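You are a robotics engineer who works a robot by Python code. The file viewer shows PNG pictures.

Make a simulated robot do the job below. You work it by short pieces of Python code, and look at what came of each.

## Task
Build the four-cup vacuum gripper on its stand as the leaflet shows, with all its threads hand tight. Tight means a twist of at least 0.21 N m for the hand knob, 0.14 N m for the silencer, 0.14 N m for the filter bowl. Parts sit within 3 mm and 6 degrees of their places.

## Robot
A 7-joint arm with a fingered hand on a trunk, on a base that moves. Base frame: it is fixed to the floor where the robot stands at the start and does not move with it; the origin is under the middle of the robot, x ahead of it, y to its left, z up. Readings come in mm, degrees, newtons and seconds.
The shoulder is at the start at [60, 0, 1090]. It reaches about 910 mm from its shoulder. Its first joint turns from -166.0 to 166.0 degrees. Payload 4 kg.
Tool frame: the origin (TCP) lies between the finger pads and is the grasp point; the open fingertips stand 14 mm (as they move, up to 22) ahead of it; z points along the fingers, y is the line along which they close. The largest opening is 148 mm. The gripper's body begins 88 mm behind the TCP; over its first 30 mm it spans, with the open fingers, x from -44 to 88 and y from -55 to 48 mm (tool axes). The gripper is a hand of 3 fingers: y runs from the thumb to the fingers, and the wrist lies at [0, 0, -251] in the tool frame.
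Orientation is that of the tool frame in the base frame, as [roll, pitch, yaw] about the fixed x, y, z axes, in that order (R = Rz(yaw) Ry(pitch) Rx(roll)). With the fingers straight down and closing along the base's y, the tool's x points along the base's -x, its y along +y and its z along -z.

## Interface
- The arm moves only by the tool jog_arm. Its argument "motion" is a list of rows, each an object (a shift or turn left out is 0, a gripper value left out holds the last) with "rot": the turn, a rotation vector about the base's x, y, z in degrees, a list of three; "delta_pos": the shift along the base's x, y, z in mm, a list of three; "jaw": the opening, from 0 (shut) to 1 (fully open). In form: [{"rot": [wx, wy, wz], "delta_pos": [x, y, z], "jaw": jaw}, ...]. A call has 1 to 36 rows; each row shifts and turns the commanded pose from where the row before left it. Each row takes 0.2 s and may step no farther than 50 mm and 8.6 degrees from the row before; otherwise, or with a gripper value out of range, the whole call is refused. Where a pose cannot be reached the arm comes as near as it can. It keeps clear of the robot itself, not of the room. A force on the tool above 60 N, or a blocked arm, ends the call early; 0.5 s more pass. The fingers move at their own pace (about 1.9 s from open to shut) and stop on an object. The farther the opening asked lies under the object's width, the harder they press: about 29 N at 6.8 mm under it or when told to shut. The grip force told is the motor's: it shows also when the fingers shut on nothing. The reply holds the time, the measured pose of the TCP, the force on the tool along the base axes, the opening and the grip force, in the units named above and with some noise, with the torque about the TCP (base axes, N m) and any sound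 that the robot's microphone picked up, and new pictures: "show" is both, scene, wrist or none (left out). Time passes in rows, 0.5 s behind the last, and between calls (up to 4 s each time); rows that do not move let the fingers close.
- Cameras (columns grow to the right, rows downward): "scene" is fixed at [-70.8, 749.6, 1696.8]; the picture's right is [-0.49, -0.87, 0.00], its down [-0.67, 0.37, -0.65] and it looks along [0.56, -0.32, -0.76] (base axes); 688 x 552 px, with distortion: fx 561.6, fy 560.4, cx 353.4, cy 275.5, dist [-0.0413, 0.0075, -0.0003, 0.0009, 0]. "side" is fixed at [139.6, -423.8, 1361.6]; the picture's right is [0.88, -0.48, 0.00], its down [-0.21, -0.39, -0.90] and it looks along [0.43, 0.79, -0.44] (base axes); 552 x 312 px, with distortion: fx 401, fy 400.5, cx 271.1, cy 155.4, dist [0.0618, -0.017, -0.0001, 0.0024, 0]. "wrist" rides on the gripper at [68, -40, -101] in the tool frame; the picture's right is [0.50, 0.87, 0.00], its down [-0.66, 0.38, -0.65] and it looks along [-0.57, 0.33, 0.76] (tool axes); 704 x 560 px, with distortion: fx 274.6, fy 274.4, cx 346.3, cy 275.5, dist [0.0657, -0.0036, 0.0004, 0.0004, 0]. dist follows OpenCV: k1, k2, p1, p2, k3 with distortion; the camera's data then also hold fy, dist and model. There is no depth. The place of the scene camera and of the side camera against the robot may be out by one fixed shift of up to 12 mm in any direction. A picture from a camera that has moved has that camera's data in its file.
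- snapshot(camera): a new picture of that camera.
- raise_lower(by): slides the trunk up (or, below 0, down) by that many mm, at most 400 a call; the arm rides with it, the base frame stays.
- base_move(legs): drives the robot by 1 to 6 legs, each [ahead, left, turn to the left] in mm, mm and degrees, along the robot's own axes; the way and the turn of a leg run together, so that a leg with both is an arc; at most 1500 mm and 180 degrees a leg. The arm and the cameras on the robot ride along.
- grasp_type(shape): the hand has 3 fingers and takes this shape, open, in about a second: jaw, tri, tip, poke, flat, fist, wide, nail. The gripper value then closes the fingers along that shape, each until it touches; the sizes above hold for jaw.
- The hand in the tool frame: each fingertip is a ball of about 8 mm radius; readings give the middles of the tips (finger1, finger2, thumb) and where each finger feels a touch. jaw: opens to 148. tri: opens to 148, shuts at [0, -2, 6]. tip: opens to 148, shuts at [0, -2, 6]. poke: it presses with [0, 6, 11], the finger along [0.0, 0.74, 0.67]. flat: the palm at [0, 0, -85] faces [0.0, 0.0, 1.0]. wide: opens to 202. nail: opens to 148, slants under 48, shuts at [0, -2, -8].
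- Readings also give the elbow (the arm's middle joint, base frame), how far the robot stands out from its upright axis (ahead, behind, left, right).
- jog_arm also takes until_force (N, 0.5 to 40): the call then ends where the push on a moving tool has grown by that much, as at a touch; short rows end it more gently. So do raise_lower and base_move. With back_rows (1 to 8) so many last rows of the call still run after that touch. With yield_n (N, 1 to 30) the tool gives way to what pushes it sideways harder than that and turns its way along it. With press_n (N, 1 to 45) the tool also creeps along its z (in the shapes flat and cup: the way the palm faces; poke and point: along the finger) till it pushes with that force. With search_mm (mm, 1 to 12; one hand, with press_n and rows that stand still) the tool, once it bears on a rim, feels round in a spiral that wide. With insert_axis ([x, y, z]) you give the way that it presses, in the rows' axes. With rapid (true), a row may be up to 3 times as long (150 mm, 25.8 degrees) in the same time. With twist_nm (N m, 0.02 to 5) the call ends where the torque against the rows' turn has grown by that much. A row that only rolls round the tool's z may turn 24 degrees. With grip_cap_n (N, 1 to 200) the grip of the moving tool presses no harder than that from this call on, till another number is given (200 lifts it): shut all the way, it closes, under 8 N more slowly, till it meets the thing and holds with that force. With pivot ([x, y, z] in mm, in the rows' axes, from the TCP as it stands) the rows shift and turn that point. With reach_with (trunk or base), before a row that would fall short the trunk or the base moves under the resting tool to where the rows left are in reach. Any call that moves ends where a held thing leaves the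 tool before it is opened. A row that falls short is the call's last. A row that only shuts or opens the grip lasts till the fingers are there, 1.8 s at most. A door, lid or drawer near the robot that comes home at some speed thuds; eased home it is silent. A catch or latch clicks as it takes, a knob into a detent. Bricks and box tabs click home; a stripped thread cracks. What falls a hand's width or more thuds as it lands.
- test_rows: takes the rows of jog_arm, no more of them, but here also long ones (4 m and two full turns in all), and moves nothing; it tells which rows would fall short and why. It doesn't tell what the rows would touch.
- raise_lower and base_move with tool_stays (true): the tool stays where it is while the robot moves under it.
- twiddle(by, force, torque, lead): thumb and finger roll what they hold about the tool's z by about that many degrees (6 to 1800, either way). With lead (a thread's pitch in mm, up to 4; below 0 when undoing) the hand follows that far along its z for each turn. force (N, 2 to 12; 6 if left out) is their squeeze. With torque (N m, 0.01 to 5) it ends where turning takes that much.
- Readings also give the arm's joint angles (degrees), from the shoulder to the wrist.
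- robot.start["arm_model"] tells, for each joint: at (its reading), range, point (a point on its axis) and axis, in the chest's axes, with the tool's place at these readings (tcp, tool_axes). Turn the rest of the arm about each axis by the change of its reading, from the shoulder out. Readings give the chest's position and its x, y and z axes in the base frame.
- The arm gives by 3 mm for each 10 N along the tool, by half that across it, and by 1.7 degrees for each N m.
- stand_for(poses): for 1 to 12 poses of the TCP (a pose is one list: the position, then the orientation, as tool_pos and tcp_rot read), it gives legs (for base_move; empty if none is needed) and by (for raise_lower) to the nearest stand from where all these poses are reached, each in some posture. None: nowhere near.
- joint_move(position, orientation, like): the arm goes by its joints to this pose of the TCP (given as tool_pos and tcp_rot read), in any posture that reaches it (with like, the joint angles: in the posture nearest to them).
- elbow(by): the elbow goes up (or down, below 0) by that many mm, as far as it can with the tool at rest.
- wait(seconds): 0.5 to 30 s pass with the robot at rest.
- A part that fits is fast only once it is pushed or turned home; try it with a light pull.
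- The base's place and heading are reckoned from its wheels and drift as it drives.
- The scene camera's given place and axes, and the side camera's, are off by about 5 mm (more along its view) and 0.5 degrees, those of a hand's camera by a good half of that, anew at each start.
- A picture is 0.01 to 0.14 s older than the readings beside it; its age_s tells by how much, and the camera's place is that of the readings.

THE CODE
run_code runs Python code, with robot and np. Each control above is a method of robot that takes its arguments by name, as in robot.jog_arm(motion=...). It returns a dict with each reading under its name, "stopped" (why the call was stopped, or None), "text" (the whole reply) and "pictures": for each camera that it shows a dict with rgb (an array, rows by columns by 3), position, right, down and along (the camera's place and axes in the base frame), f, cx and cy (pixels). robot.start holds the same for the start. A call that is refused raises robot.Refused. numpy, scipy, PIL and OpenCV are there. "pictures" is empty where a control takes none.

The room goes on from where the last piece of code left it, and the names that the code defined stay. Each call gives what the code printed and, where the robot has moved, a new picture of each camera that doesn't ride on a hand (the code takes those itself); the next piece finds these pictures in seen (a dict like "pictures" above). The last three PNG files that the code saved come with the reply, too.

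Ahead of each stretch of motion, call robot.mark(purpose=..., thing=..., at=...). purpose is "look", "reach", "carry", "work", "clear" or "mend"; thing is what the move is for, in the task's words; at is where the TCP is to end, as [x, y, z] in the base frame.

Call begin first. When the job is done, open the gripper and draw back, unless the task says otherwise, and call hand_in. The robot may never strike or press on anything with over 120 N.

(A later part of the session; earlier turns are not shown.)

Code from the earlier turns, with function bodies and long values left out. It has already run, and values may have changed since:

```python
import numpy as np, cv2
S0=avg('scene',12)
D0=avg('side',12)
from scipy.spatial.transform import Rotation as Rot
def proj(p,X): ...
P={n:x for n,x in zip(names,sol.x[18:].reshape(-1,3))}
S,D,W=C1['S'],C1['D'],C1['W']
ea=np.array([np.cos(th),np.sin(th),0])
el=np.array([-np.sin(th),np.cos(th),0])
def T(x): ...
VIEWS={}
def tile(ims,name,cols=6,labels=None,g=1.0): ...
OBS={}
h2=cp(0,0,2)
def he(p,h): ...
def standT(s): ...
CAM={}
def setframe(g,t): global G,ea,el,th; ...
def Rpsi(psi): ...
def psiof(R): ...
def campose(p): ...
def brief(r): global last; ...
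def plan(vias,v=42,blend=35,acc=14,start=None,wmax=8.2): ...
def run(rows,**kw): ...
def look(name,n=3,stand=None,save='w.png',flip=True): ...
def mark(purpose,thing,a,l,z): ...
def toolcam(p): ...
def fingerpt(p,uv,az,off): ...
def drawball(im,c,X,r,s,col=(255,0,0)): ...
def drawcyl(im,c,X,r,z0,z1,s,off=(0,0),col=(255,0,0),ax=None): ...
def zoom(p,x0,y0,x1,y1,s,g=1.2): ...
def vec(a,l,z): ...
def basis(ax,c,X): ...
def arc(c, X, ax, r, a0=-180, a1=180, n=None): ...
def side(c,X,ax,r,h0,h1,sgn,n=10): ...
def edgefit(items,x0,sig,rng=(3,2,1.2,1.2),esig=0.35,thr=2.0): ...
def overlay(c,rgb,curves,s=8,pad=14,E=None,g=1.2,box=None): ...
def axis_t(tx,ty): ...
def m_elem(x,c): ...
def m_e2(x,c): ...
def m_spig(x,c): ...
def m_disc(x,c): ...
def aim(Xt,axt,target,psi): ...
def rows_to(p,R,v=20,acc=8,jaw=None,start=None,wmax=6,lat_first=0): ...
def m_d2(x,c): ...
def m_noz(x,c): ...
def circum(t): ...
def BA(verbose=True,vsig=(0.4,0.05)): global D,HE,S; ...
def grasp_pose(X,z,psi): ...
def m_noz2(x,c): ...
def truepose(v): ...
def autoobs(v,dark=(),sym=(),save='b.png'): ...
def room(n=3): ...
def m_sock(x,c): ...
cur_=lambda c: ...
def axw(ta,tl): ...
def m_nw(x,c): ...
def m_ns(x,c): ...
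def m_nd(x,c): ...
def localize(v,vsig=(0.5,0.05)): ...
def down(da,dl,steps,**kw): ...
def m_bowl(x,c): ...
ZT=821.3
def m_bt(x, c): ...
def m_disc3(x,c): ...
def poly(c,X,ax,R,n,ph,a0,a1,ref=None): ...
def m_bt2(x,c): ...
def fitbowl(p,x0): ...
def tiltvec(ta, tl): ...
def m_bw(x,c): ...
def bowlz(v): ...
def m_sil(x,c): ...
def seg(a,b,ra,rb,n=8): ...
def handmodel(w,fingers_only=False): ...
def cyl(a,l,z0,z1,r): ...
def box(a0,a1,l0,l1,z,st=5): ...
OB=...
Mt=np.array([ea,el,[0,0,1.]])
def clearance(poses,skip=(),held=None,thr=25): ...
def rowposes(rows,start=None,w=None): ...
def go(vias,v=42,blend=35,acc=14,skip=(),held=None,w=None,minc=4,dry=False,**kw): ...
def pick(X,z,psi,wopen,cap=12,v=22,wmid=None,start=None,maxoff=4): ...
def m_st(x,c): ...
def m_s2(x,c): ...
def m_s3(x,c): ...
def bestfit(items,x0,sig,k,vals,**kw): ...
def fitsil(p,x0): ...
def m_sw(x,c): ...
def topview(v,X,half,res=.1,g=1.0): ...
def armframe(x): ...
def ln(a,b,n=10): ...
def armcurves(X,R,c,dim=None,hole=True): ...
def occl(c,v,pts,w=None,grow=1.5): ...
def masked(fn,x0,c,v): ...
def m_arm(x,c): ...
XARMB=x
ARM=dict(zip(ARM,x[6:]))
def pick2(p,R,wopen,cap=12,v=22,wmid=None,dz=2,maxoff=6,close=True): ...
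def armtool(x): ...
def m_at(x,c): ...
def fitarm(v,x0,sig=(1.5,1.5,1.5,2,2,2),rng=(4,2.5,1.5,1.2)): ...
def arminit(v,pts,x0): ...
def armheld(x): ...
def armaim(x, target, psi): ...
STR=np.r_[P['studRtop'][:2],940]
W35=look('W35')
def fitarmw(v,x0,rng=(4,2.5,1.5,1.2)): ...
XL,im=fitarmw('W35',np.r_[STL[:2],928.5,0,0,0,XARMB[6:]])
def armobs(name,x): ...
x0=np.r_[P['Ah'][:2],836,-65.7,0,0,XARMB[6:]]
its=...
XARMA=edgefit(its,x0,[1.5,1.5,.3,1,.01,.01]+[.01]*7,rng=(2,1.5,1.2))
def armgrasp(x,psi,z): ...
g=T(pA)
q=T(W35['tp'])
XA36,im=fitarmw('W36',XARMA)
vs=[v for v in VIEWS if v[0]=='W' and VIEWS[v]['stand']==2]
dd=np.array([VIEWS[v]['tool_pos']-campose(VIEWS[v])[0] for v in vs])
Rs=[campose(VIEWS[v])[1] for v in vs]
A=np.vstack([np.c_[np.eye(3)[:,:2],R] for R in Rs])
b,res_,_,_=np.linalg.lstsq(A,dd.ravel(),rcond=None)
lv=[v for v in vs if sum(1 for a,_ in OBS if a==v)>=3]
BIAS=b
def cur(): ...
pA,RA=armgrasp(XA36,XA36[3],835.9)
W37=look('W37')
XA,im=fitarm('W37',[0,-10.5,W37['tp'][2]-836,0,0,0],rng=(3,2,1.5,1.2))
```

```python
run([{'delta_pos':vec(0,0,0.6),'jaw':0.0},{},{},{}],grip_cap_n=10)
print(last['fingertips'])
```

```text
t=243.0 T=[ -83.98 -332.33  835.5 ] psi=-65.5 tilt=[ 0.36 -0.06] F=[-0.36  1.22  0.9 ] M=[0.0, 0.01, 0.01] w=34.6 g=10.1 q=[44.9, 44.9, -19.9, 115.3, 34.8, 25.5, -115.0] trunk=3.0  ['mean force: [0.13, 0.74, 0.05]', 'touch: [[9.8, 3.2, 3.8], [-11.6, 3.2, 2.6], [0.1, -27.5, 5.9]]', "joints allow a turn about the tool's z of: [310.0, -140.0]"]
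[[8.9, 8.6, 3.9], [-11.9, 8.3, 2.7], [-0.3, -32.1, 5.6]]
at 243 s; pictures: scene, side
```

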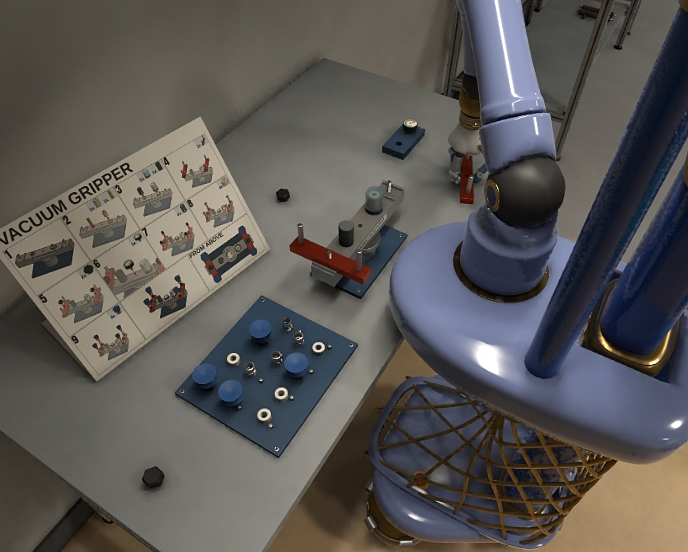

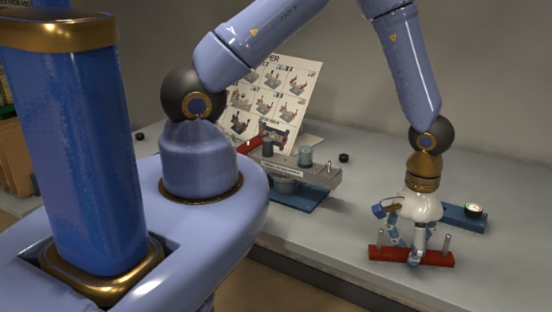

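```python
DECK=np.array([(-225,210),(-50,215),(60,205),(140,170),(195,115),(228,40),(218,-10),(185,-62),(140,-95),(60,-125),(-50,-135)],float)
def deckobs():
    c=np.array(last['chest position']); X=np.array(last['chest axes']); pts=np.vstack([ln(DECK[i],DECK[i+1],12) for i in range(len(DECK)-1)])
    OB['deck']=np.array([T(c+s*p_[0]*X[0]+s*p_[1]*X[1]+[0,0,z]) for p_ in pts for z,s in ((-262,.97),(-240,1),(-215,1),(-190,1),(-172,.93),(-170,.8),(-170,.65))])
deckobs()
for n in('A1','A2'): del OB[n]
XA=np.array([0,-12,0,-1,0,0.])
p,R=armaim(np.array([0,-12.5,0.3,0,0,0.]),STR+[0,0,22],0); g=T(p); q=T(cur()[0]); print(g)
mark('carry','cross arm',g[0],g[1],930)
go([(q[0],q[1],890,-65.5),(-25,-215,975,-15),(g[0],g[1]-30,990,-2),(g[0],g[1],g[2],0)],blend=[30,50,25],v=36,acc=9,held=armheld(XA),w=35)
W39=look('W39'); autoobs('W39',['ps1','ps2','ts1'],[])
```

```text
[  -1.74 -102.47  977.86]
15 rows; clearance {'bowl': (18.3, 44), 'studR': (21.8, 44)}
t=246.4 T=[  -1.87 -100.94  978.6 ] psi=-0.4 tilt=[-0.2 -0.3] F=[-0.24 -0.44 -2.9 ] M=[0.02, 0.02, -0.01] w=33.8 g=10.4 q=[11.3, 11.2, -14.2, 134.7, 4.2, 34.6, -117.4] trunk=3.0  ['touch: [[5.1, 3.8, 11.0], [-8.8, 3.8, 10.2], [0.0, -26.4, 6.1]]', "joints allow a turn about the tool's z of: [350.0, -60.0]"]
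W39 camTCP [  -1.98 -101.06  978.75] psi -0.39 tilt [-0.09 -0.21] tips [[4.9, 9.1, 3.5], [-8.9, 9.1, 2.0], [-0.2, -30.8, 5.5]]
at 246 s; pictures: scene, side, w.png, b.png
```

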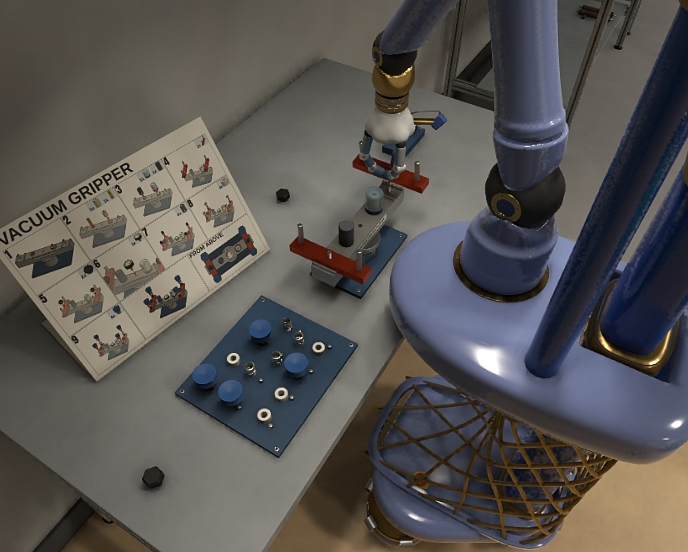

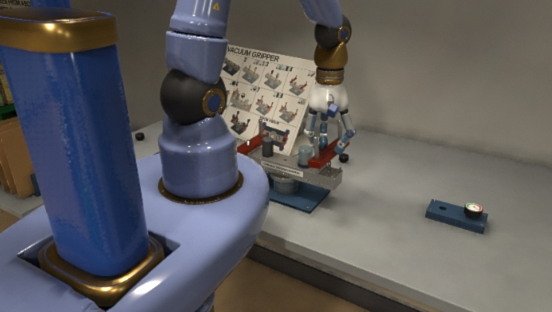

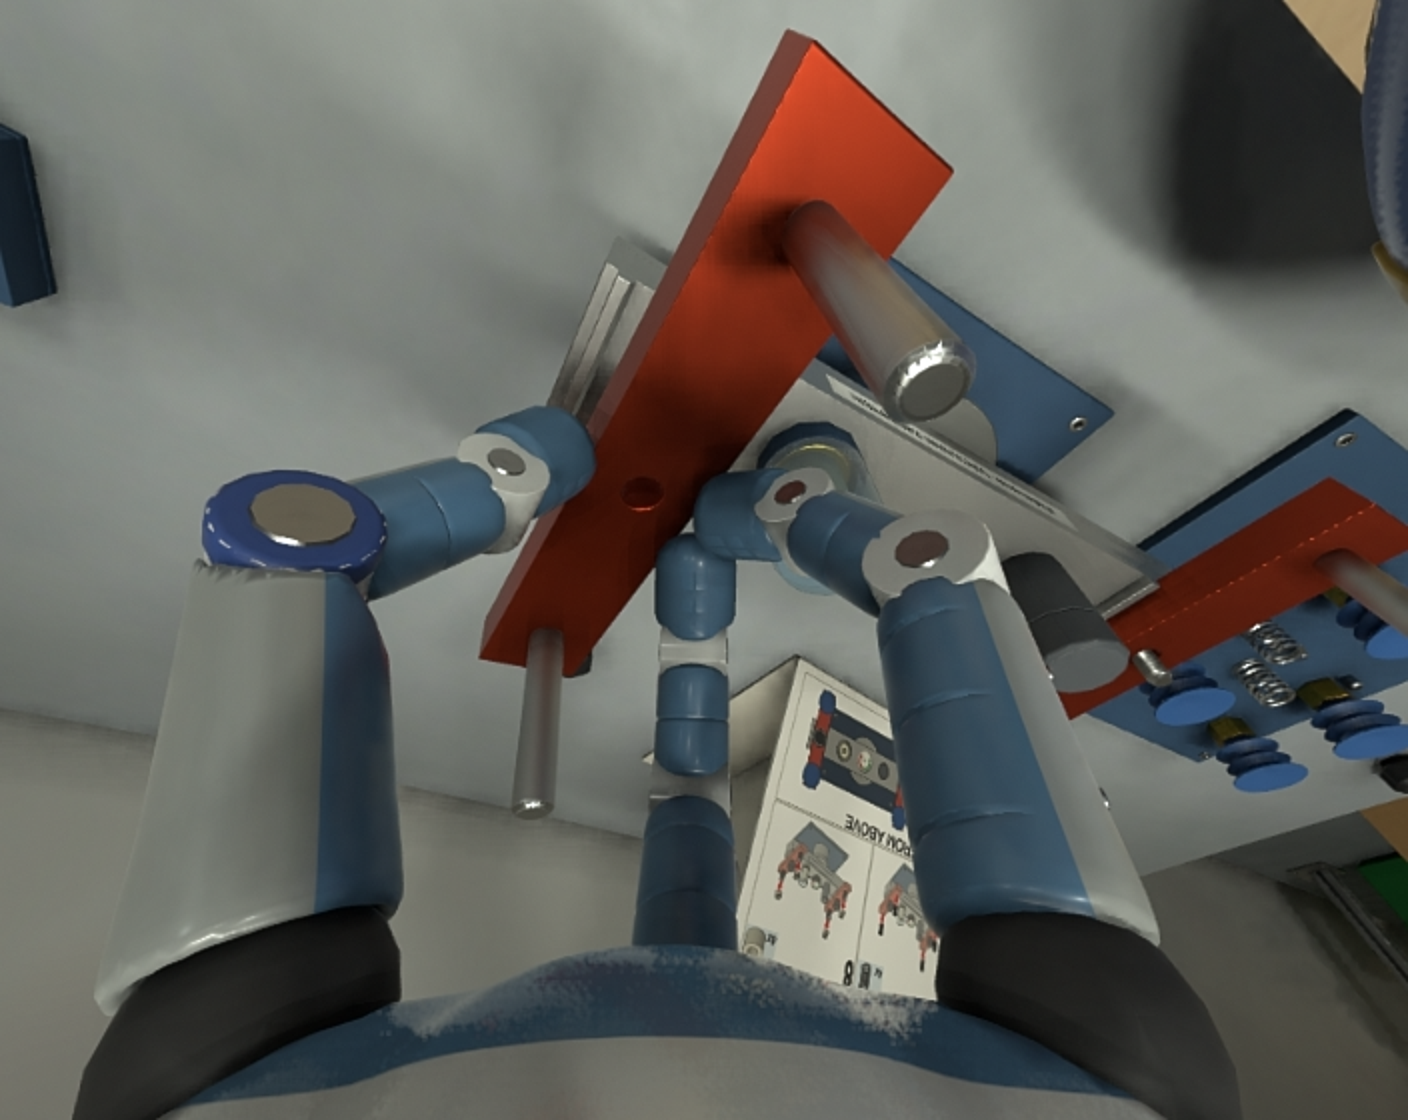

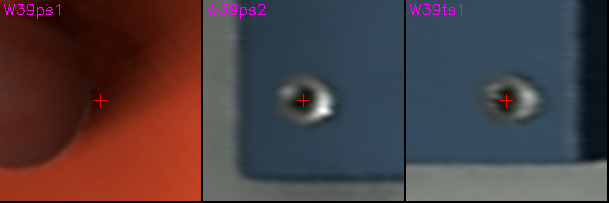

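```python
del OBS[('W39','ps1')]; OBS[('W39','studLtop')]=(np.array(h2(1160,678)),0.7); localize('W39',vsig=(.6,.05))
XA=arminit('W39',{'hole':(642,493),'pn':(933,388),'pf':(532,810),'nt':(812,42),'nf':(953,173),'ft':(479,658),'ff':(568,678)},[0,-12,3,8,0,0])
XA,im=fitarm('W39',XA,rng=(1.5,1.2,1.2)); tile([im],'a.png')
X,Ra=armtool(XA)
for t in W39['tips']: print(Ra.T@(t-X))
p,R=armaim(XA,STR+[0,0,5],0); print(T(p),psiof(R),np.degrees([R[:,2]@ea,R[:,2]@el]))
print(clearance([(p-[0,0,k],R,34) for k in (0,10,20,30)]))
```

```text
loc W39 [-0.28 -0.8  -0.29 -0.03 -0.01  0.02] max res 1.2
[ -1.11 -10.6    7.99   8.7    0.78   1.05] 1.21047203588995
arm in tool [ -0.75 -10.77   7.16   8.39   1.12   0.83] sd [0.02 0.03 0.08 0.08 0.04 0.04] rms 0.29 | hole bottom [  -2.32 -114.8   955.93] yaw -1.29 up [1.32 8.59]
[  6.03 -19.05   6.4 ]
[ -7.74 -19.01   8.17]
[ 0.26 20.07 -1.29]
[  -2.79 -105.37  969.2 ] 0.9220824407994483 [1.05 8.36]
{'beam': (5.4, 3), 'bowl': (16.6, 2), 'studR': (-0.1, 2)}
at 246 s; pictures: a.png
```

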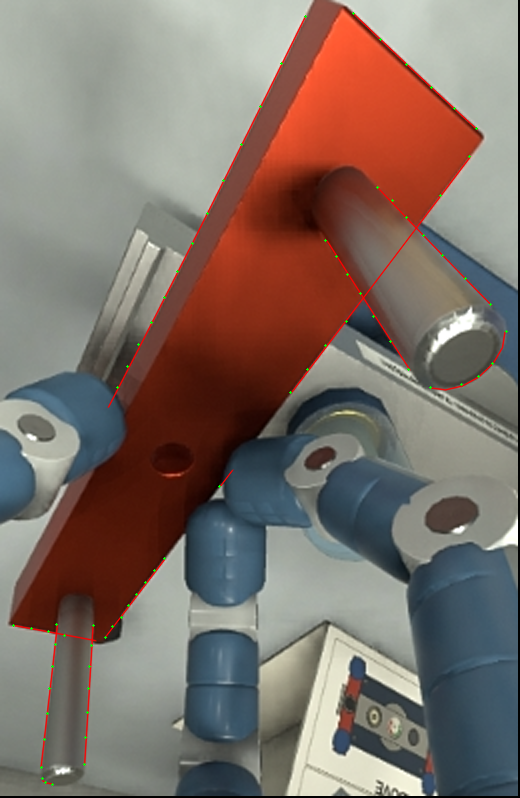

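```python
W40=look('W40',n=1,save=None); CAM['W40']=CAM['W39']; VIEWS['W40'].update({k:W39[k] for k in('position','right','down','along')})
XA,im=fitarm('W40',XA,rng=(3,2,1.2))
tp,R0=truepose('W39'); p,R=armaim(XA,STR+[0,0,3],0)
X,Ra=armtool(XA); hb=X-Ra[:,2]*ARM['H']; h0=tp+R0@hb; h1=STR+[0,0,3]; w=Rot.from_matrix(R@R0.T).as_rotvec()
rows=[];pp=tp
for f0,f1 in ((0,.3),(.3,.7),(.7,1)):
    Rn=Rot.from_rotvec(w*f1).as_matrix()@R0; pn=h0+(h1-h0)*f1-Rn@hb
    rows.append({'delta_pos':(pn-pp).tolist(),'rot':np.degrees(w*(f1-f0)).tolist()}); pp=pn
rows+=[{'delta_pos':vec(0,0,-s)} for s in (2,2,3,4,4,4,4,3,2,2,2)]
run(rows,until_force=4)
W41=look('W41'); autoobs('W41',['ps2'],[],save=None); localize('W41')
```

```text
W40 camTCP [  -1.98 -101.06  978.75] psi -0.39 tilt [-0.09 -0.21] tips [[4.9, 9.1, 3.5], [-8.9, 9.1, 2.0], [-0.2, -30.8, 5.5]]
arm in tool [ -0.75 -10.77   7.16   8.39   1.11   0.83] sd [0.03 0.03 0.08 0.08 0.04 0.04] rms 0.30 | hole bottom [  -2.32 -114.8   955.93] yaw -1.29 up [1.32 8.59]
t=249.9 T=[  -1.82 -105.64  936.3 ] psi=1.3 tilt=[0.82 8.29] F=[ 0.17 -0.32 -2.4 ] M=[-0.02, 0.02, 0.03] w=33.3 g=10.4 q=[20.8, 20.2, -11.8, 133.1, 21.9, 32.7, -141.4] trunk=3.0 stopped in row 14: the force on the tool changed by as much as was asked; the commanded pose now lies on the row's line, as far along as the tool got ['touch: [[4.1, 4.7, 9.2], [-6.6, 4.6, 10.3], [0.6, -25.8, 6.1]]', "joints allow a turn about the tool's z of: [360.0, -110.0]", "stopped in row 14: the force on the tool changed by as much as was asked; the commanded pose now lies on the row's line, as far along as the tool got"]
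W41 camTCP [  -1.75 -105.98  936.76] psi 1.34 tilt [0.74 8.35] tips [[5.4, 8.6, 2.2], [-8.9, 9.1, 2.0], [-0.2, -30.8, 5.5]]
loc W41 [-0.11  0.03  0.09  0.    0.01  0.  ] max res 0.1
at 250 s; pictures: scene, side, w.png
```

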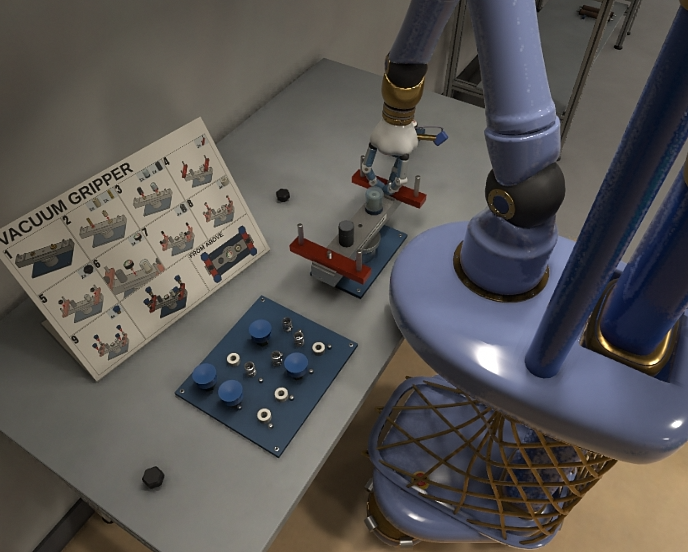

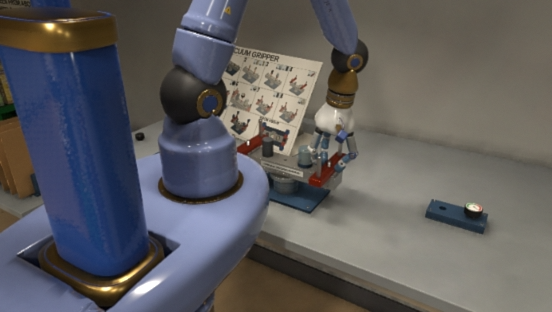

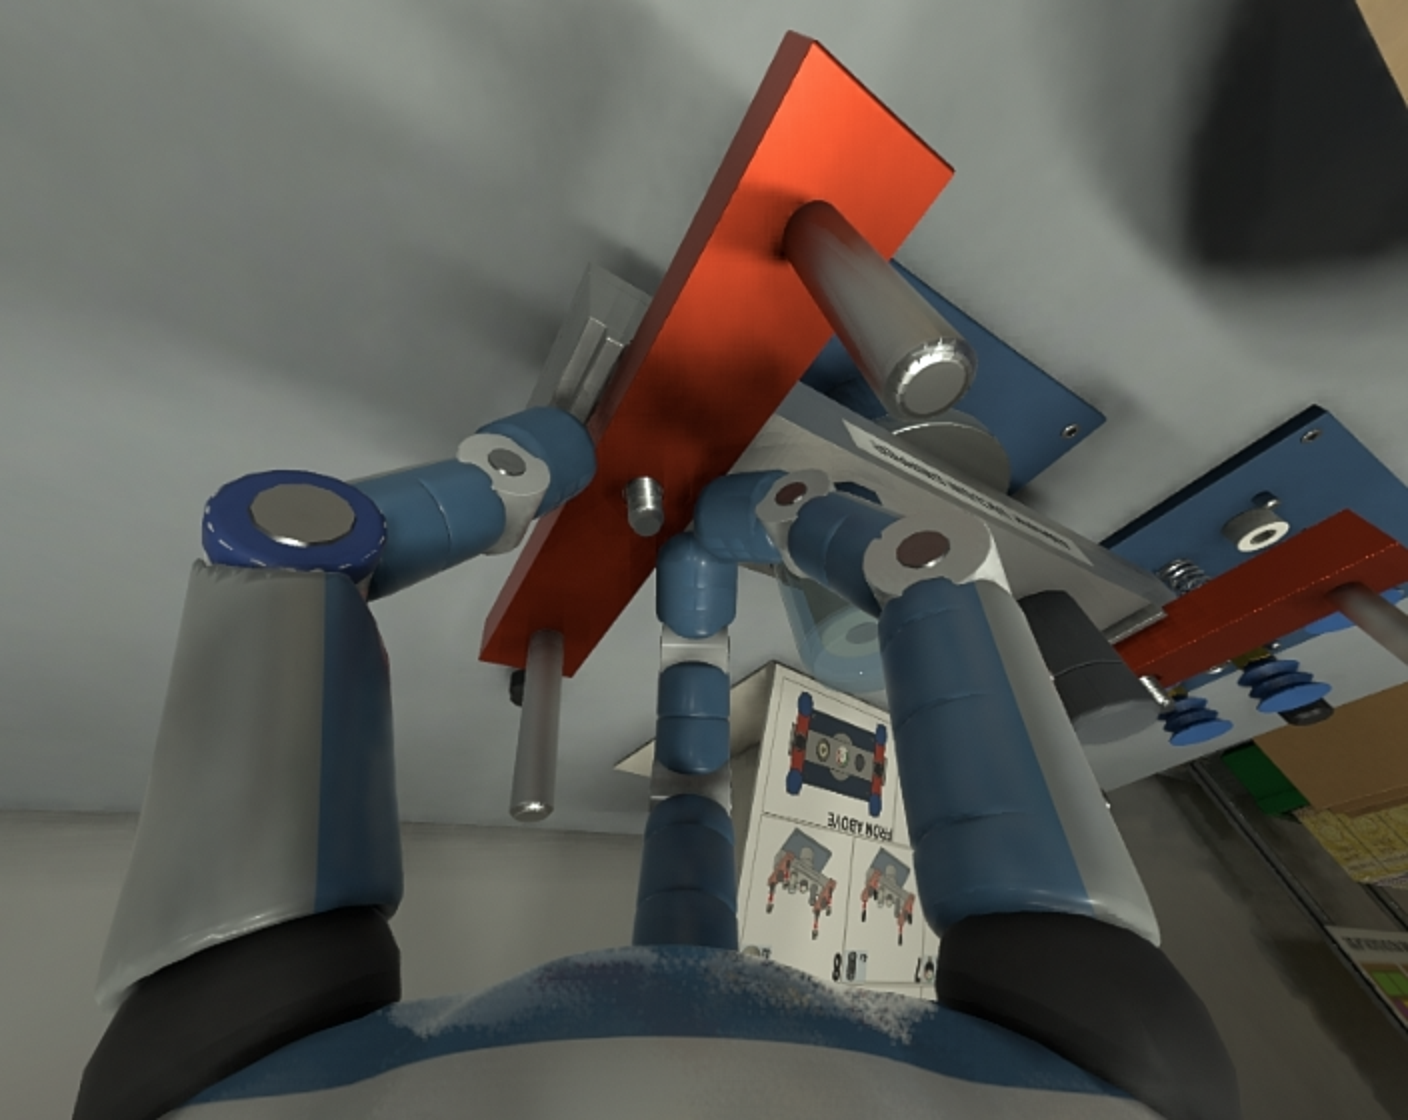

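```python
mark('clear','cross arm',-2,-106,1000)
run([{'jaw':50/148}])
W42=look('W42',save=None); autoobs('W42',['ps2'],[],save=None); localize('W42')
XR,im=fitarmw('W42',np.r_[STR[:2],928.7,0,0,0,XARMB[6:]],rng=(3,2,1.5,1.2)); armobs('armR',XR)
ims=[]
for v,n in (('W15','knob1'),('W16','knob1'),('W14','knob1'),('W26','knob1'),('W3','knob2'),('W4','knob2')):
    u=proj(CAM[v],P[n]-[0,0,6])[0].astype(int); ims.append(zoom(VIEWS[v],max(0,u[0]-42),u[1]-40,u[0]+42,u[1]+40,6,3.0))
tile(ims,'b.png',3); tile([im],'a.png')
```

```text
t=251.4 T=[  -1.91 -105.59  936.8 ] psi=1.3 tilt=[0.82 8.29] F=[-0.26  0.14 -0.3 ] M=[0.0, 0.0, -0.03] w=49.5 g=0.1 q=[20.7, 20.1, -11.8, 133.1, 21.8, 32.7, -141.3] trunk=3.0  ['mean force: [0.03, -0.22, -0.36]', "joints allow a turn about the tool's z of: [360.0, -110.0]"]
W42 camTCP [  -1.86 -105.94  937.15] psi 1.34 tilt [0.74 8.35] tips [[28.0, 16.2, 5.8], [-28.3, 17.1, 6.0], [-0.8, -33.9, 5.6]]
loc W42 [-0.22  0.06  0.18  0.01  0.01  0.01] max res 0.2
arm top centre [  -1.43 -115.33  928.52] yaw/tilts [ 0.16  0.19 -0.38] rms 0.37
at 251 s; pictures: scene, side, b.png, a.png
```

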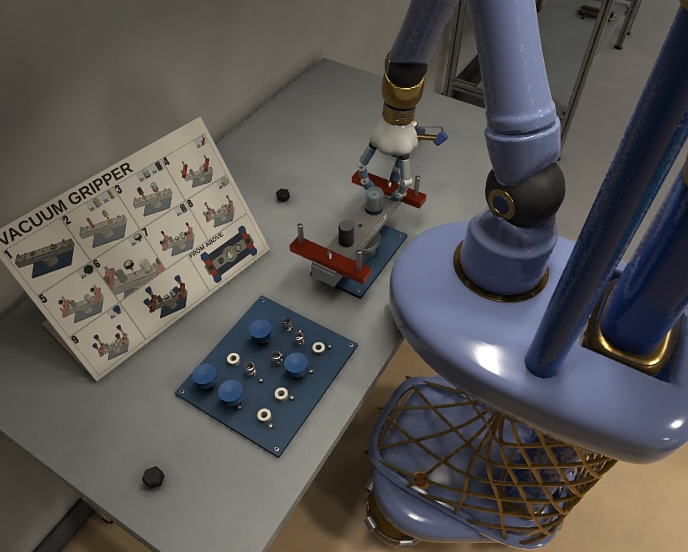

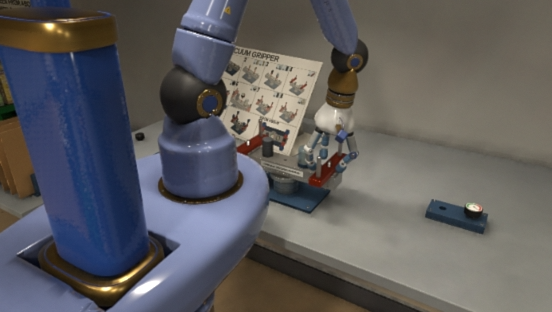

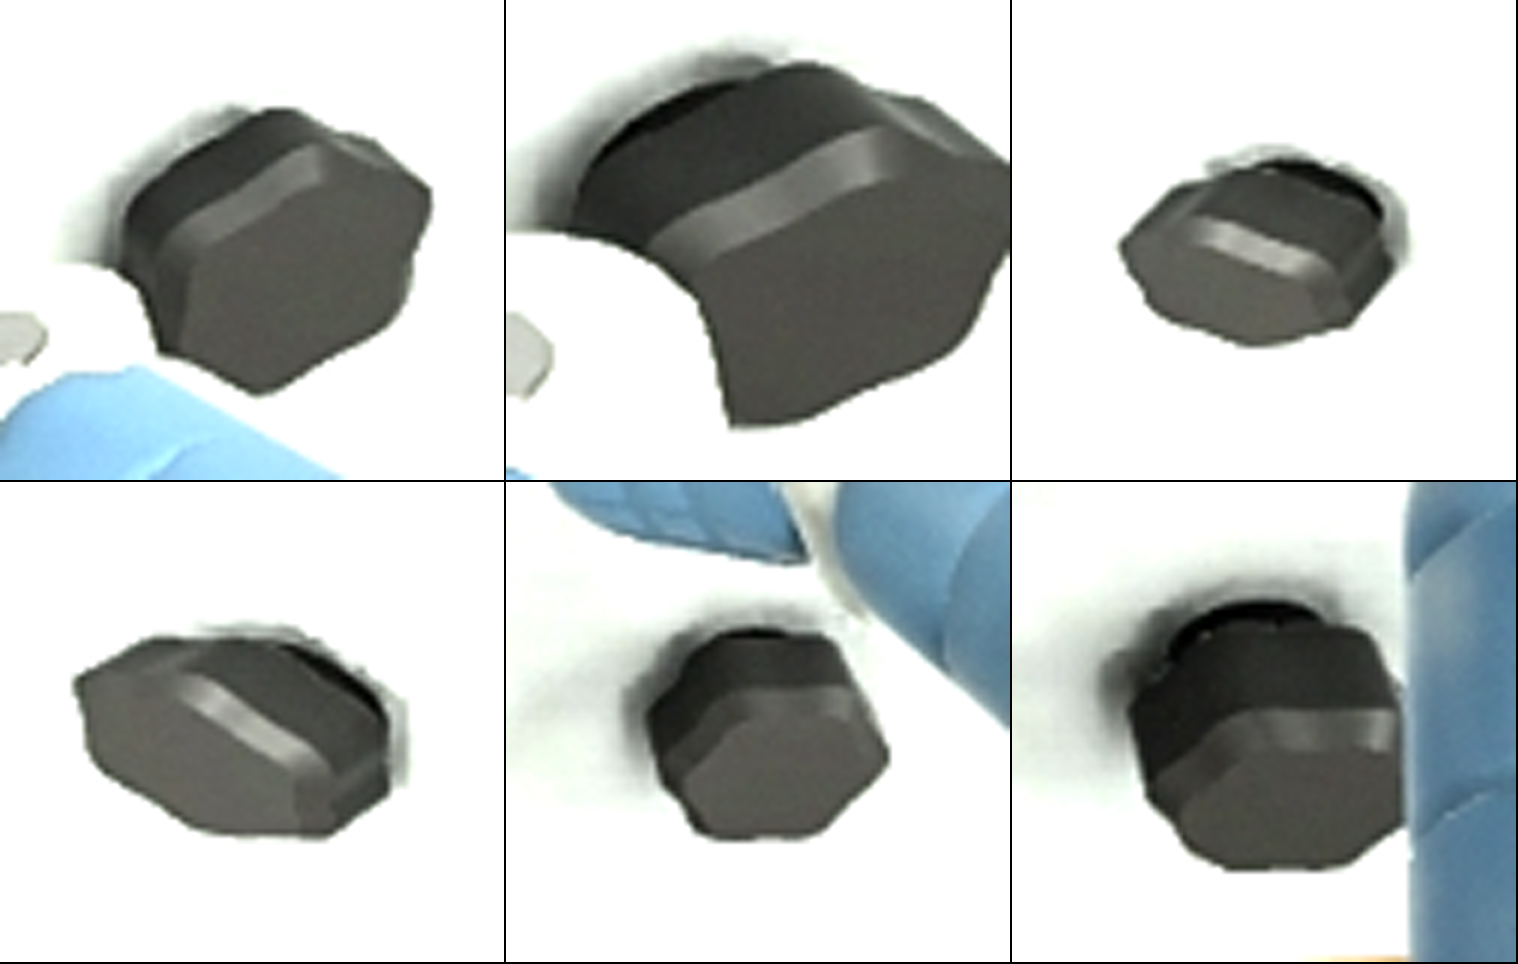

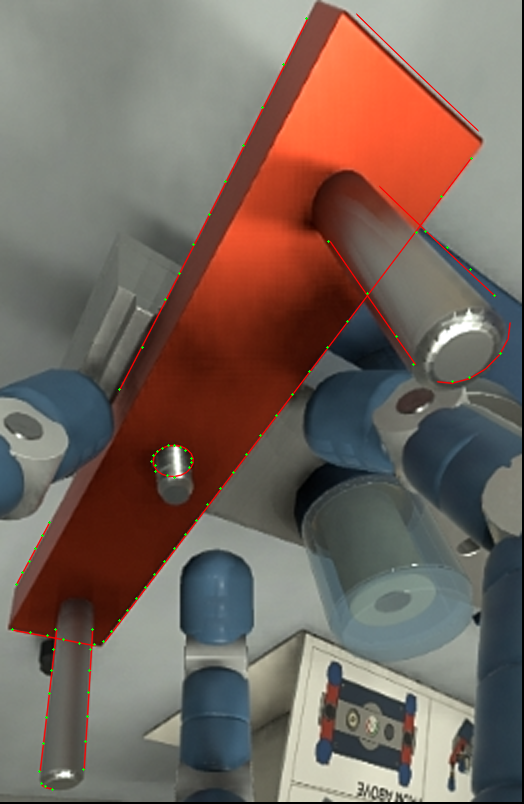

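```python
def star(X,R,z,r0,r1,ph,t):
    r=r0+r1*np.cos(6*(t-np.radians(ph))); return X+np.c_[r*np.cos(t),r*np.sin(t),np.full(len(t),z)]@R.T
KD=dict(r0=15.5,r1=1.0,zl=5.,zh=15.5,zt=18.,ins=1.8)
def knobcurves(X,R,ph,c,d):
    cc=R.T@(c['position']-X); az=np.arctan2(cc[1],cc[0]); T_=lambda a,b,n:az+np.radians(np.linspace(a,b,n))
    return [star(X,R,d['zl'],d['r0'],d['r1'],ph,T_(-62,62,22)),star(X,R,d['zt'],d['r0']-d['ins'],d['r1'],ph,T_(-70,70,22)),star(X,R,d['zh'],d['r0'],d['r1'],ph,T_(-60,60,18)),star(X,R,d['zt'],d['r0']-d['ins'],d['r1'],ph,T_(130,230,18))]
RT=Mt.T
def m_kn(x,c): return knobcurves(np.r_[x[:2],ZT-.3],RT,x[2],c,dict(zip(KD,x[3:])))
x0=np.r_[P['knob1'][:2],0,list(KD.values())]
vs=('W15','W16','W14','W26','W25')
its=[(CAM[v],VIEWS[v]['rgb']*2,masked(m_kn,x0,CAM[v],v)) for v in vs]
K1=bestfit(its,x0,[2,2,10,1.5,.5,1.5,1.5,1.5,1],2,(0,15,30,45),rng=(3,2,1.5,1.2),thr=1.5); print(T(np.r_[K1[:2],0]),K1[2:],edgefit.rms)
tile([overlay(c,im,f(K1,c),6,pad=6,E=E,g=1.4) for (c,im,f),E in zip(its,edgefit.M)],'a.png',3)
```

```text
[237.45 -62.18   0.  ] [26.81 14.84  0.6   4.79 10.14 18.91 -0.37] 0.4807207309824504
at 251 s; pictures: a.png
```

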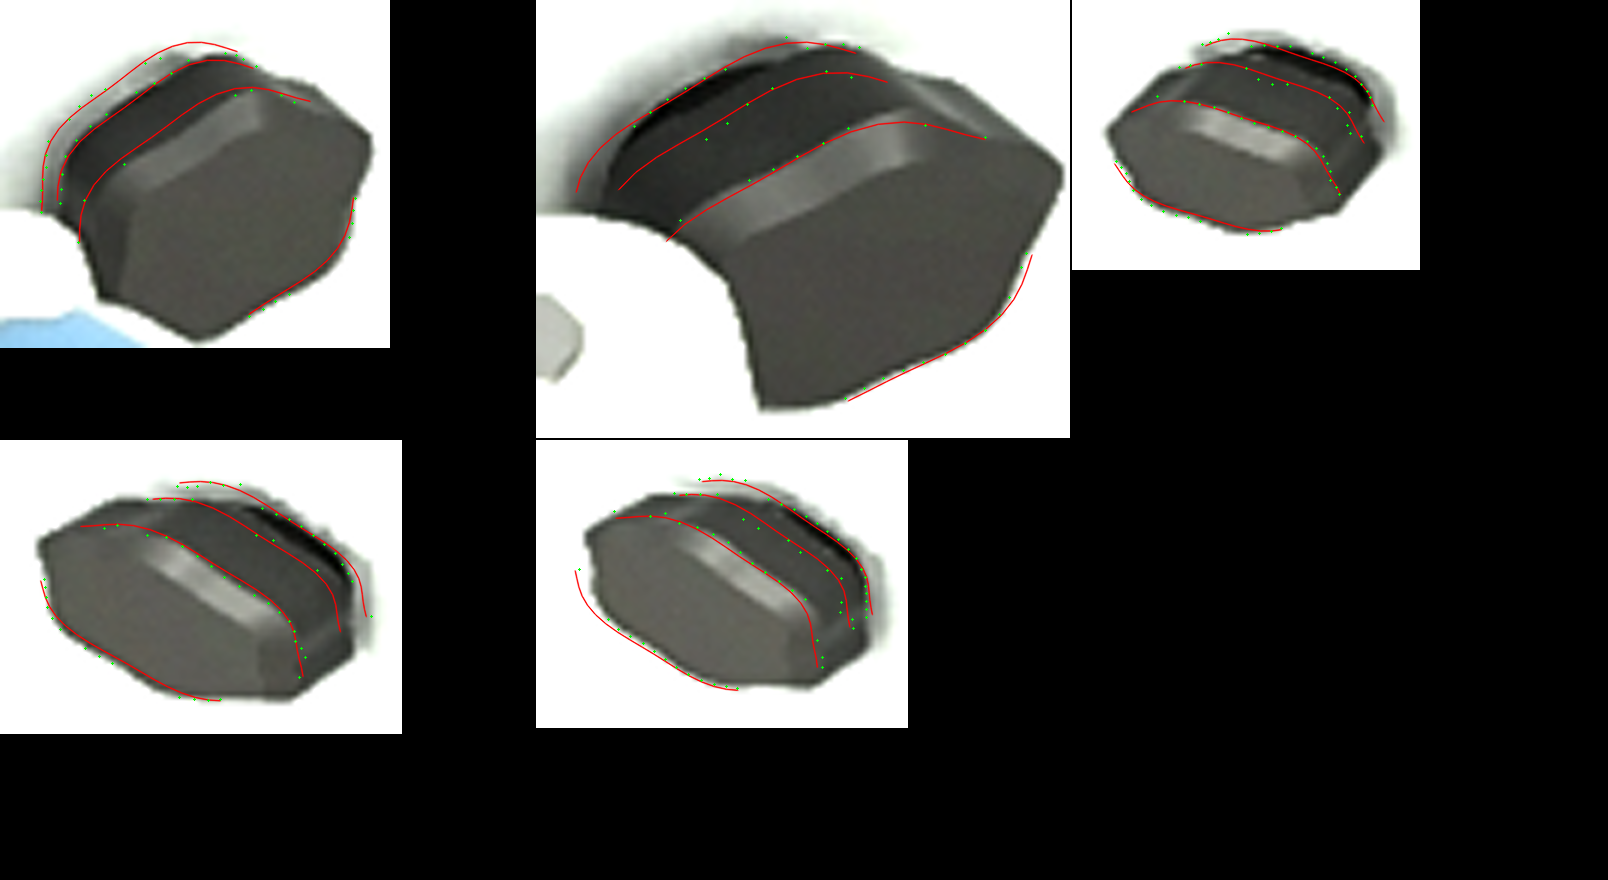

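```python
x0=np.r_[K1[:2],27,15,0.9,8.5,19,21.5,2.0]
its=[(CAM[v],VIEWS[v]['rgb']*2,masked(m_kn,x0,CAM[v],v)) for v in vs]
K1=edgefit(its,x0,[1,1,10,1,.5,1.5,1,1,.7],rng=(2.5,2,1.5,1.2),thr=1.5); print(T(np.r_[K1[:2],0]),K1[2:],edgefit.rms)
ims=[overlay(c,im,f(K1,c),6,pad=6,E=E,g=1.4) for (c,im,f),E in zip(its,edgefit.M)][:4]
x0=np.r_[P['knob2'][:2],K1[2:]]
its=[(CAM[v],VIEWS[v]['rgb']*2,masked(m_kn,x0,CAM[v],v)) for v in ('W3','W4')]+[(S,S0['rgb']*2,m_kn)]
K2=bestfit(its,x0,[2,2,10]+[.01]*6,2,(0,15,30,45),rng=(3,2,1.5,1.2),thr=1.5); print(T(np.r_[K2[:2],0]),K2[2:],edgefit.rms)
ims+=[overlay(c,im,f(K2,c),6,pad=6,E=E,g=1.4) for (c,im,f),E in zip(its,edgefit.M)][:2]
tile(ims,'a.png',3)
```

```text
[237.64 -61.29   0.  ] [20.49 14.19  0.86  5.95 18.2  21.99  2.2 ] 0.46903337302331904
[ 32.83 573.62   0.  ] [52.62 14.2   0.85  5.96 18.2  21.99  2.19] 0.36608404693454444
at 251 s; pictures: a.png
```

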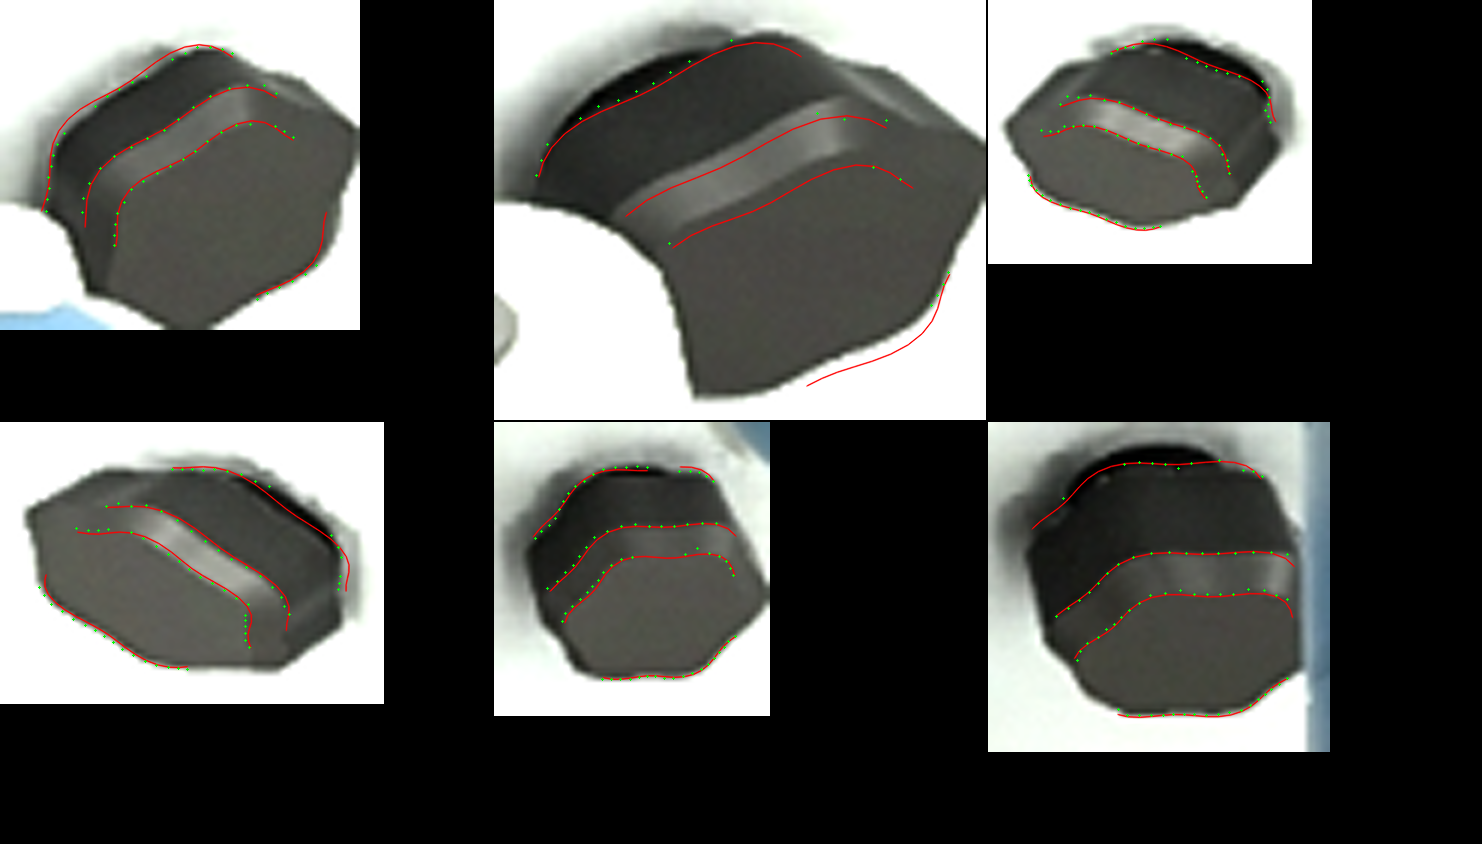

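```python
KD=dict(zip(KD,K1[3:])); k=T(np.r_[K1[:2],0]); q=T(W42['tp'])
OB['knob1']=cyl(k[0],k[1],821,843,15.2)
mark('reach','hand knob',k[0],k[1],841)
go([(q[0],q[1]-1,1015,1,48),(150,-85,985,14,46),(k[0]-8,k[1]-3,915,21,44),(k[0],k[1],878,21,44)],blend=[25,60,25],minc=-3)
W43=look('W43')
x0=K1.copy(); its=[(CAM[v],VIEWS[v]['rgb']*2,masked(m_kn,x0,CAM[v],v)) for v in ('W43',)]
K1b=edgefit(its,x0,[2,2,10,.5,.3,1,.3,.3,.4],rng=(3,2,1.5,1.2),thr=1.5); print(T(np.r_[K1b[:2],0]),K1b[2:],edgefit.rms)
tile([overlay(c,im,f(K1b,c),8,pad=10,E=E,g=1.4) for (c,im,f),E in zip(its,edgefit.M)],'a.png')
```

```text
12 rows; clearance {'beam': (5.6, 0), 'bowl': (17.7, 0), 'studR': (8.4, 0), 'knob1': (24.0, 35), 'armRfar': (11.1, 13), 'armRnear': (17.8, 0), 'armR': (-1.3, 0)}
t=254.2 T=[235.46 -61.   878.7 ] psi=20.7 tilt=[-0.13  0.06] F=[0.37 0.25 0.7 ] M=[0.02, 0.0, -0.01] w=44.8 g=0.1 q=[6.0, 50.4, -6.4, 86.4, 7.4, 43.6, -125.4] trunk=3.0  ["joints allow a turn about the tool's z of: [330.0, -90.0]"]
W43 camTCP [235.47 -61.07 878.94] psi 20.77 tilt [0.   0.22] tips [[26.9, 15.0, 5.5], [-26.3, 14.8, 5.8], [-0.1, -29.6, 6.9]]
[238.2  -60.22   0.  ] [21.48 14.95  0.89  7.35 18.14 22.01  2.42] 0.24713551309845544
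at 254 s; pictures: scene, side, w.png, a.png
```

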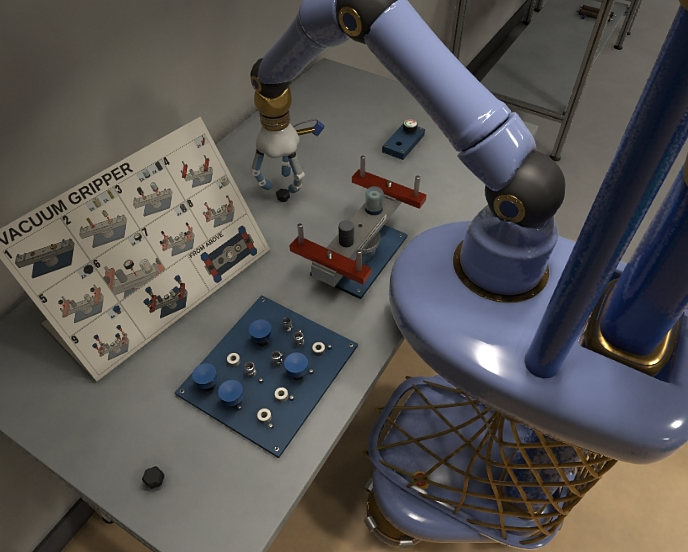

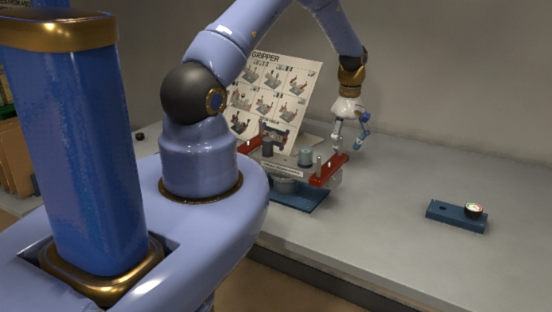

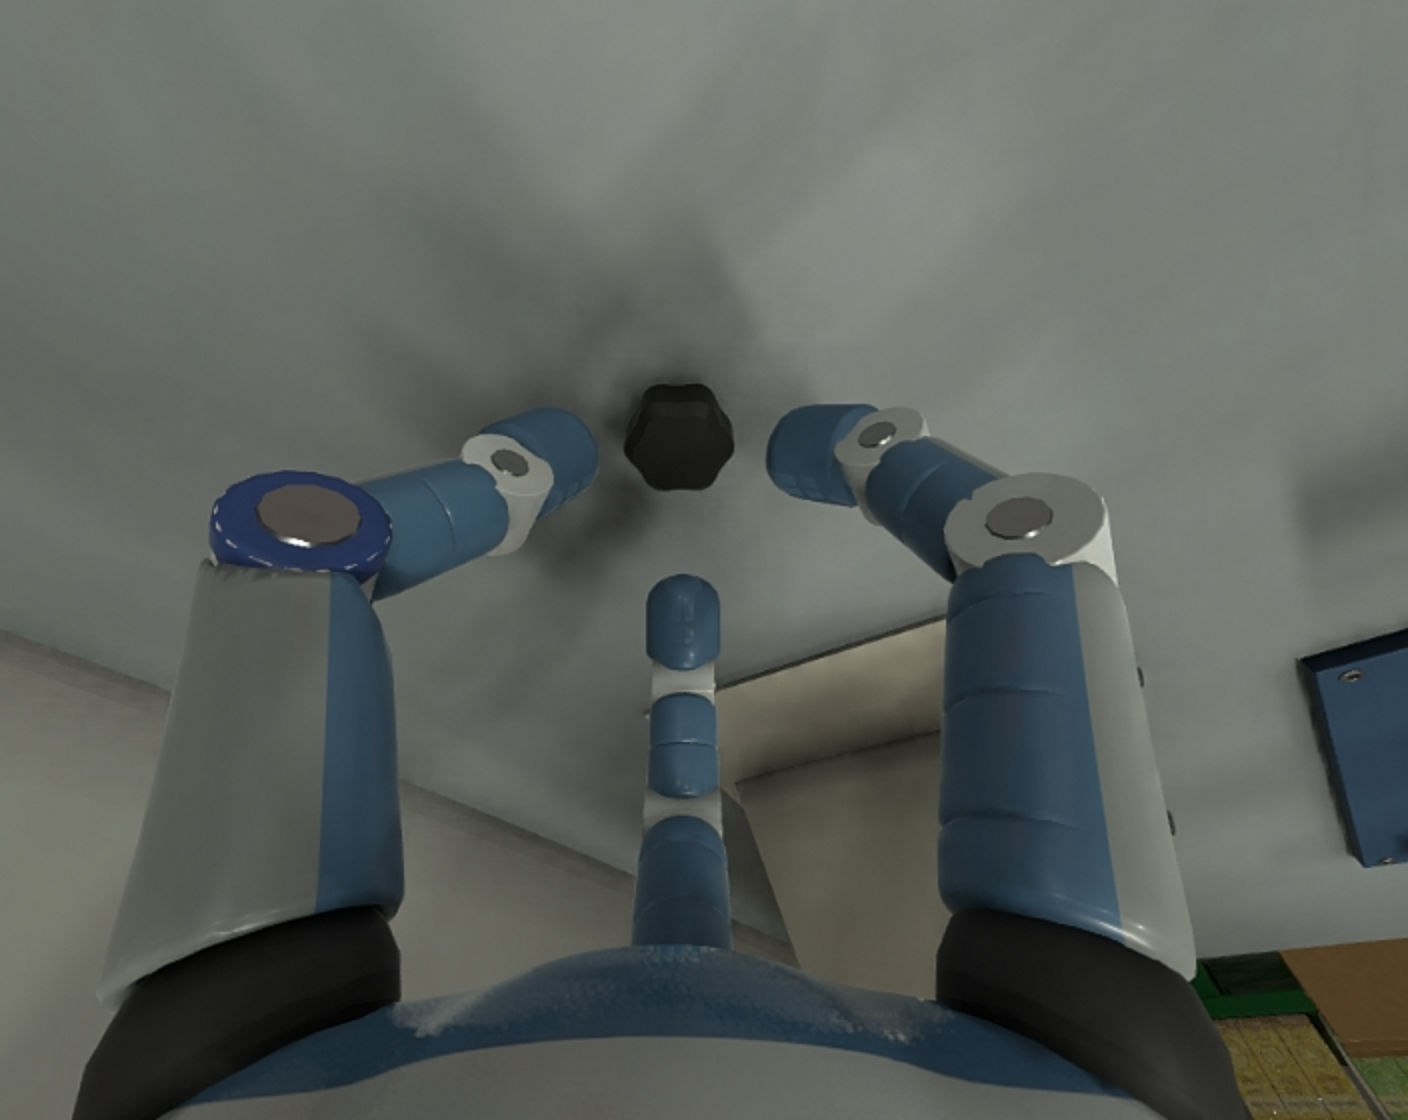

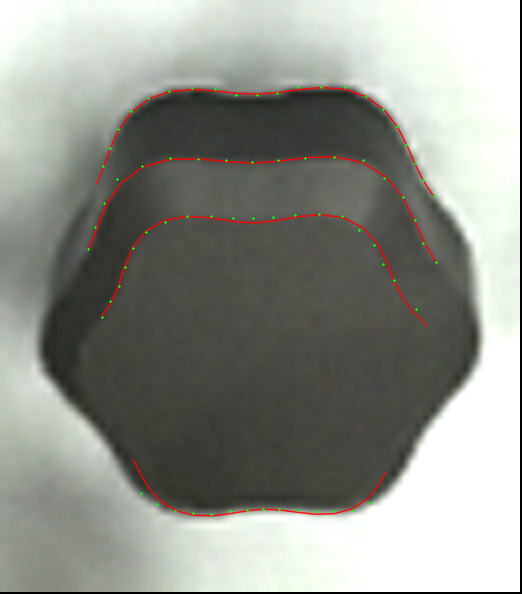

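```python
KD=dict(zip(KD,K1b[3:])); GC=np.array([0,0,0.])
p,R=grasp_pose((K1b*.7+K1*.3),821+13.3+5.2,21.4)
pick2(p,R,42,cap=12,wmid=38,dz=1.5)
W44=look('W44')
def knobtool(x): return x[:3],Rot.from_rotvec(np.radians([x[3],x[4],0])).as_matrix()@np.diag([-1,1,-1.])
def m_kt(x,c):
    X,R=knobtool(x); cc=R.T@(c['position']-X); az=np.arctan2(cc[1],cc[0]); T_=lambda a,b,n:az+np.radians(np.linspace(a,b,n)); d=KD; ph=x[5]
    return [star(X,R,d['zl'],d['r0'],d['r1'],ph,T_(-40,40,16)),star(X,R,d['zt'],d['r0']-d['ins'],d['r1'],ph,T_(-60,60,22)),star(X,R,d['zh'],d['r0'],d['r1'],ph,T_(-40,40,14)),star(X,R,d['zt'],d['r0']-d['ins'],d['r1'],ph,T_(135,225,18)),
            star(X,R,d['zh'],d['r0'],d['r1'],ph,T_(88,115,6)),star(X,R,d['zh'],d['r0'],d['r1'],ph,T_(-115,-88,6))]
def fitknob(v,x0,sig=(1,1,.4,2,2,6),rng=(3,2,1.2,1.2)):
    p=VIEWS[v]; c=toolcam(p); x=edgefit([(c,p['rgb']*2,m_kt)],x0,sig,rng=rng,thr=1.5); tp,R=truepose(v); X,Rk=knobtool(x); up=R@Rk[:,2]
    print('knob in tool',x,'rms %.2f'%edgefit.rms,'tips',circum(p['tips']),'| bottom',T(tp+R@X),'up',np.degrees([up@ea,up@el]))
    return x,overlay(c,p['rgb']*2,m_kt(x,c),7,pad=10,E=edgefit.M[0],g=1.3)
cc,_=circum(W44['tips']); XK,im=fitknob('W44',[cc[0],cc[1],cur()[0][2]-821,0,0,0]); tile([im],'a.png')
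```

```text
t=255.5 T=[241.5  -59.97 838.9 ] psi=21.2 tilt=[0.06 0.13] F=[-0.24  0.81 -0.7 ] M=[0.0, -0.03, 0.04] w=41.7 g=0.0 q=[6.5, 55.5, -5.5, 84.2, 7.2, 40.5, -125.5] trunk=3.0  ["joints allow a turn about the tool's z of: [330.0, -90.0]"]
left to go [-2.35 -0.23  0.76] [-0.09  0.    0.03]
t=257.1 T=[240.79 -62.1  840.5 ] psi=21.2 tilt=[0.15 0.17] F=[ 0.06 -0.72  0.4 ] M=[-0.02, 0.02, 0.0] w=29.4 g=11.8 q=[6.6, 55.2, -5.5, 84.7, 7.2, 40.3, -125.6] trunk=3.0  ['mean force: [0.05, -0.01, -0.06]', 'touch: [[14.1, 6.3, 5.1], [-13.0, 7.8, 4.9], [-1.0, -15.8, 3.9]]', "joints allow a turn about the tool's z of: [330.0, -90.0]"]
W44 camTCP [239.27 -61.73 840.28] psi 21.27 tilt [0.21 0.19] tips [[18.3, 10.5, 4.6], [-17.8, 11.0, 4.7], [0.0, -21.2, 4.8]]
knob in tool [-0.46  0.2  19.92 -1.03  1.28  3.1 ] rms 0.35 tips (array([ 0.1 , -0.13,  4.7 ]), np.float64(21.075043567541332)) | bottom [239.69 -61.31 820.37] up [ 1.36 -0.68]
at 257 s; pictures: scene, side, w.png, a.png
```

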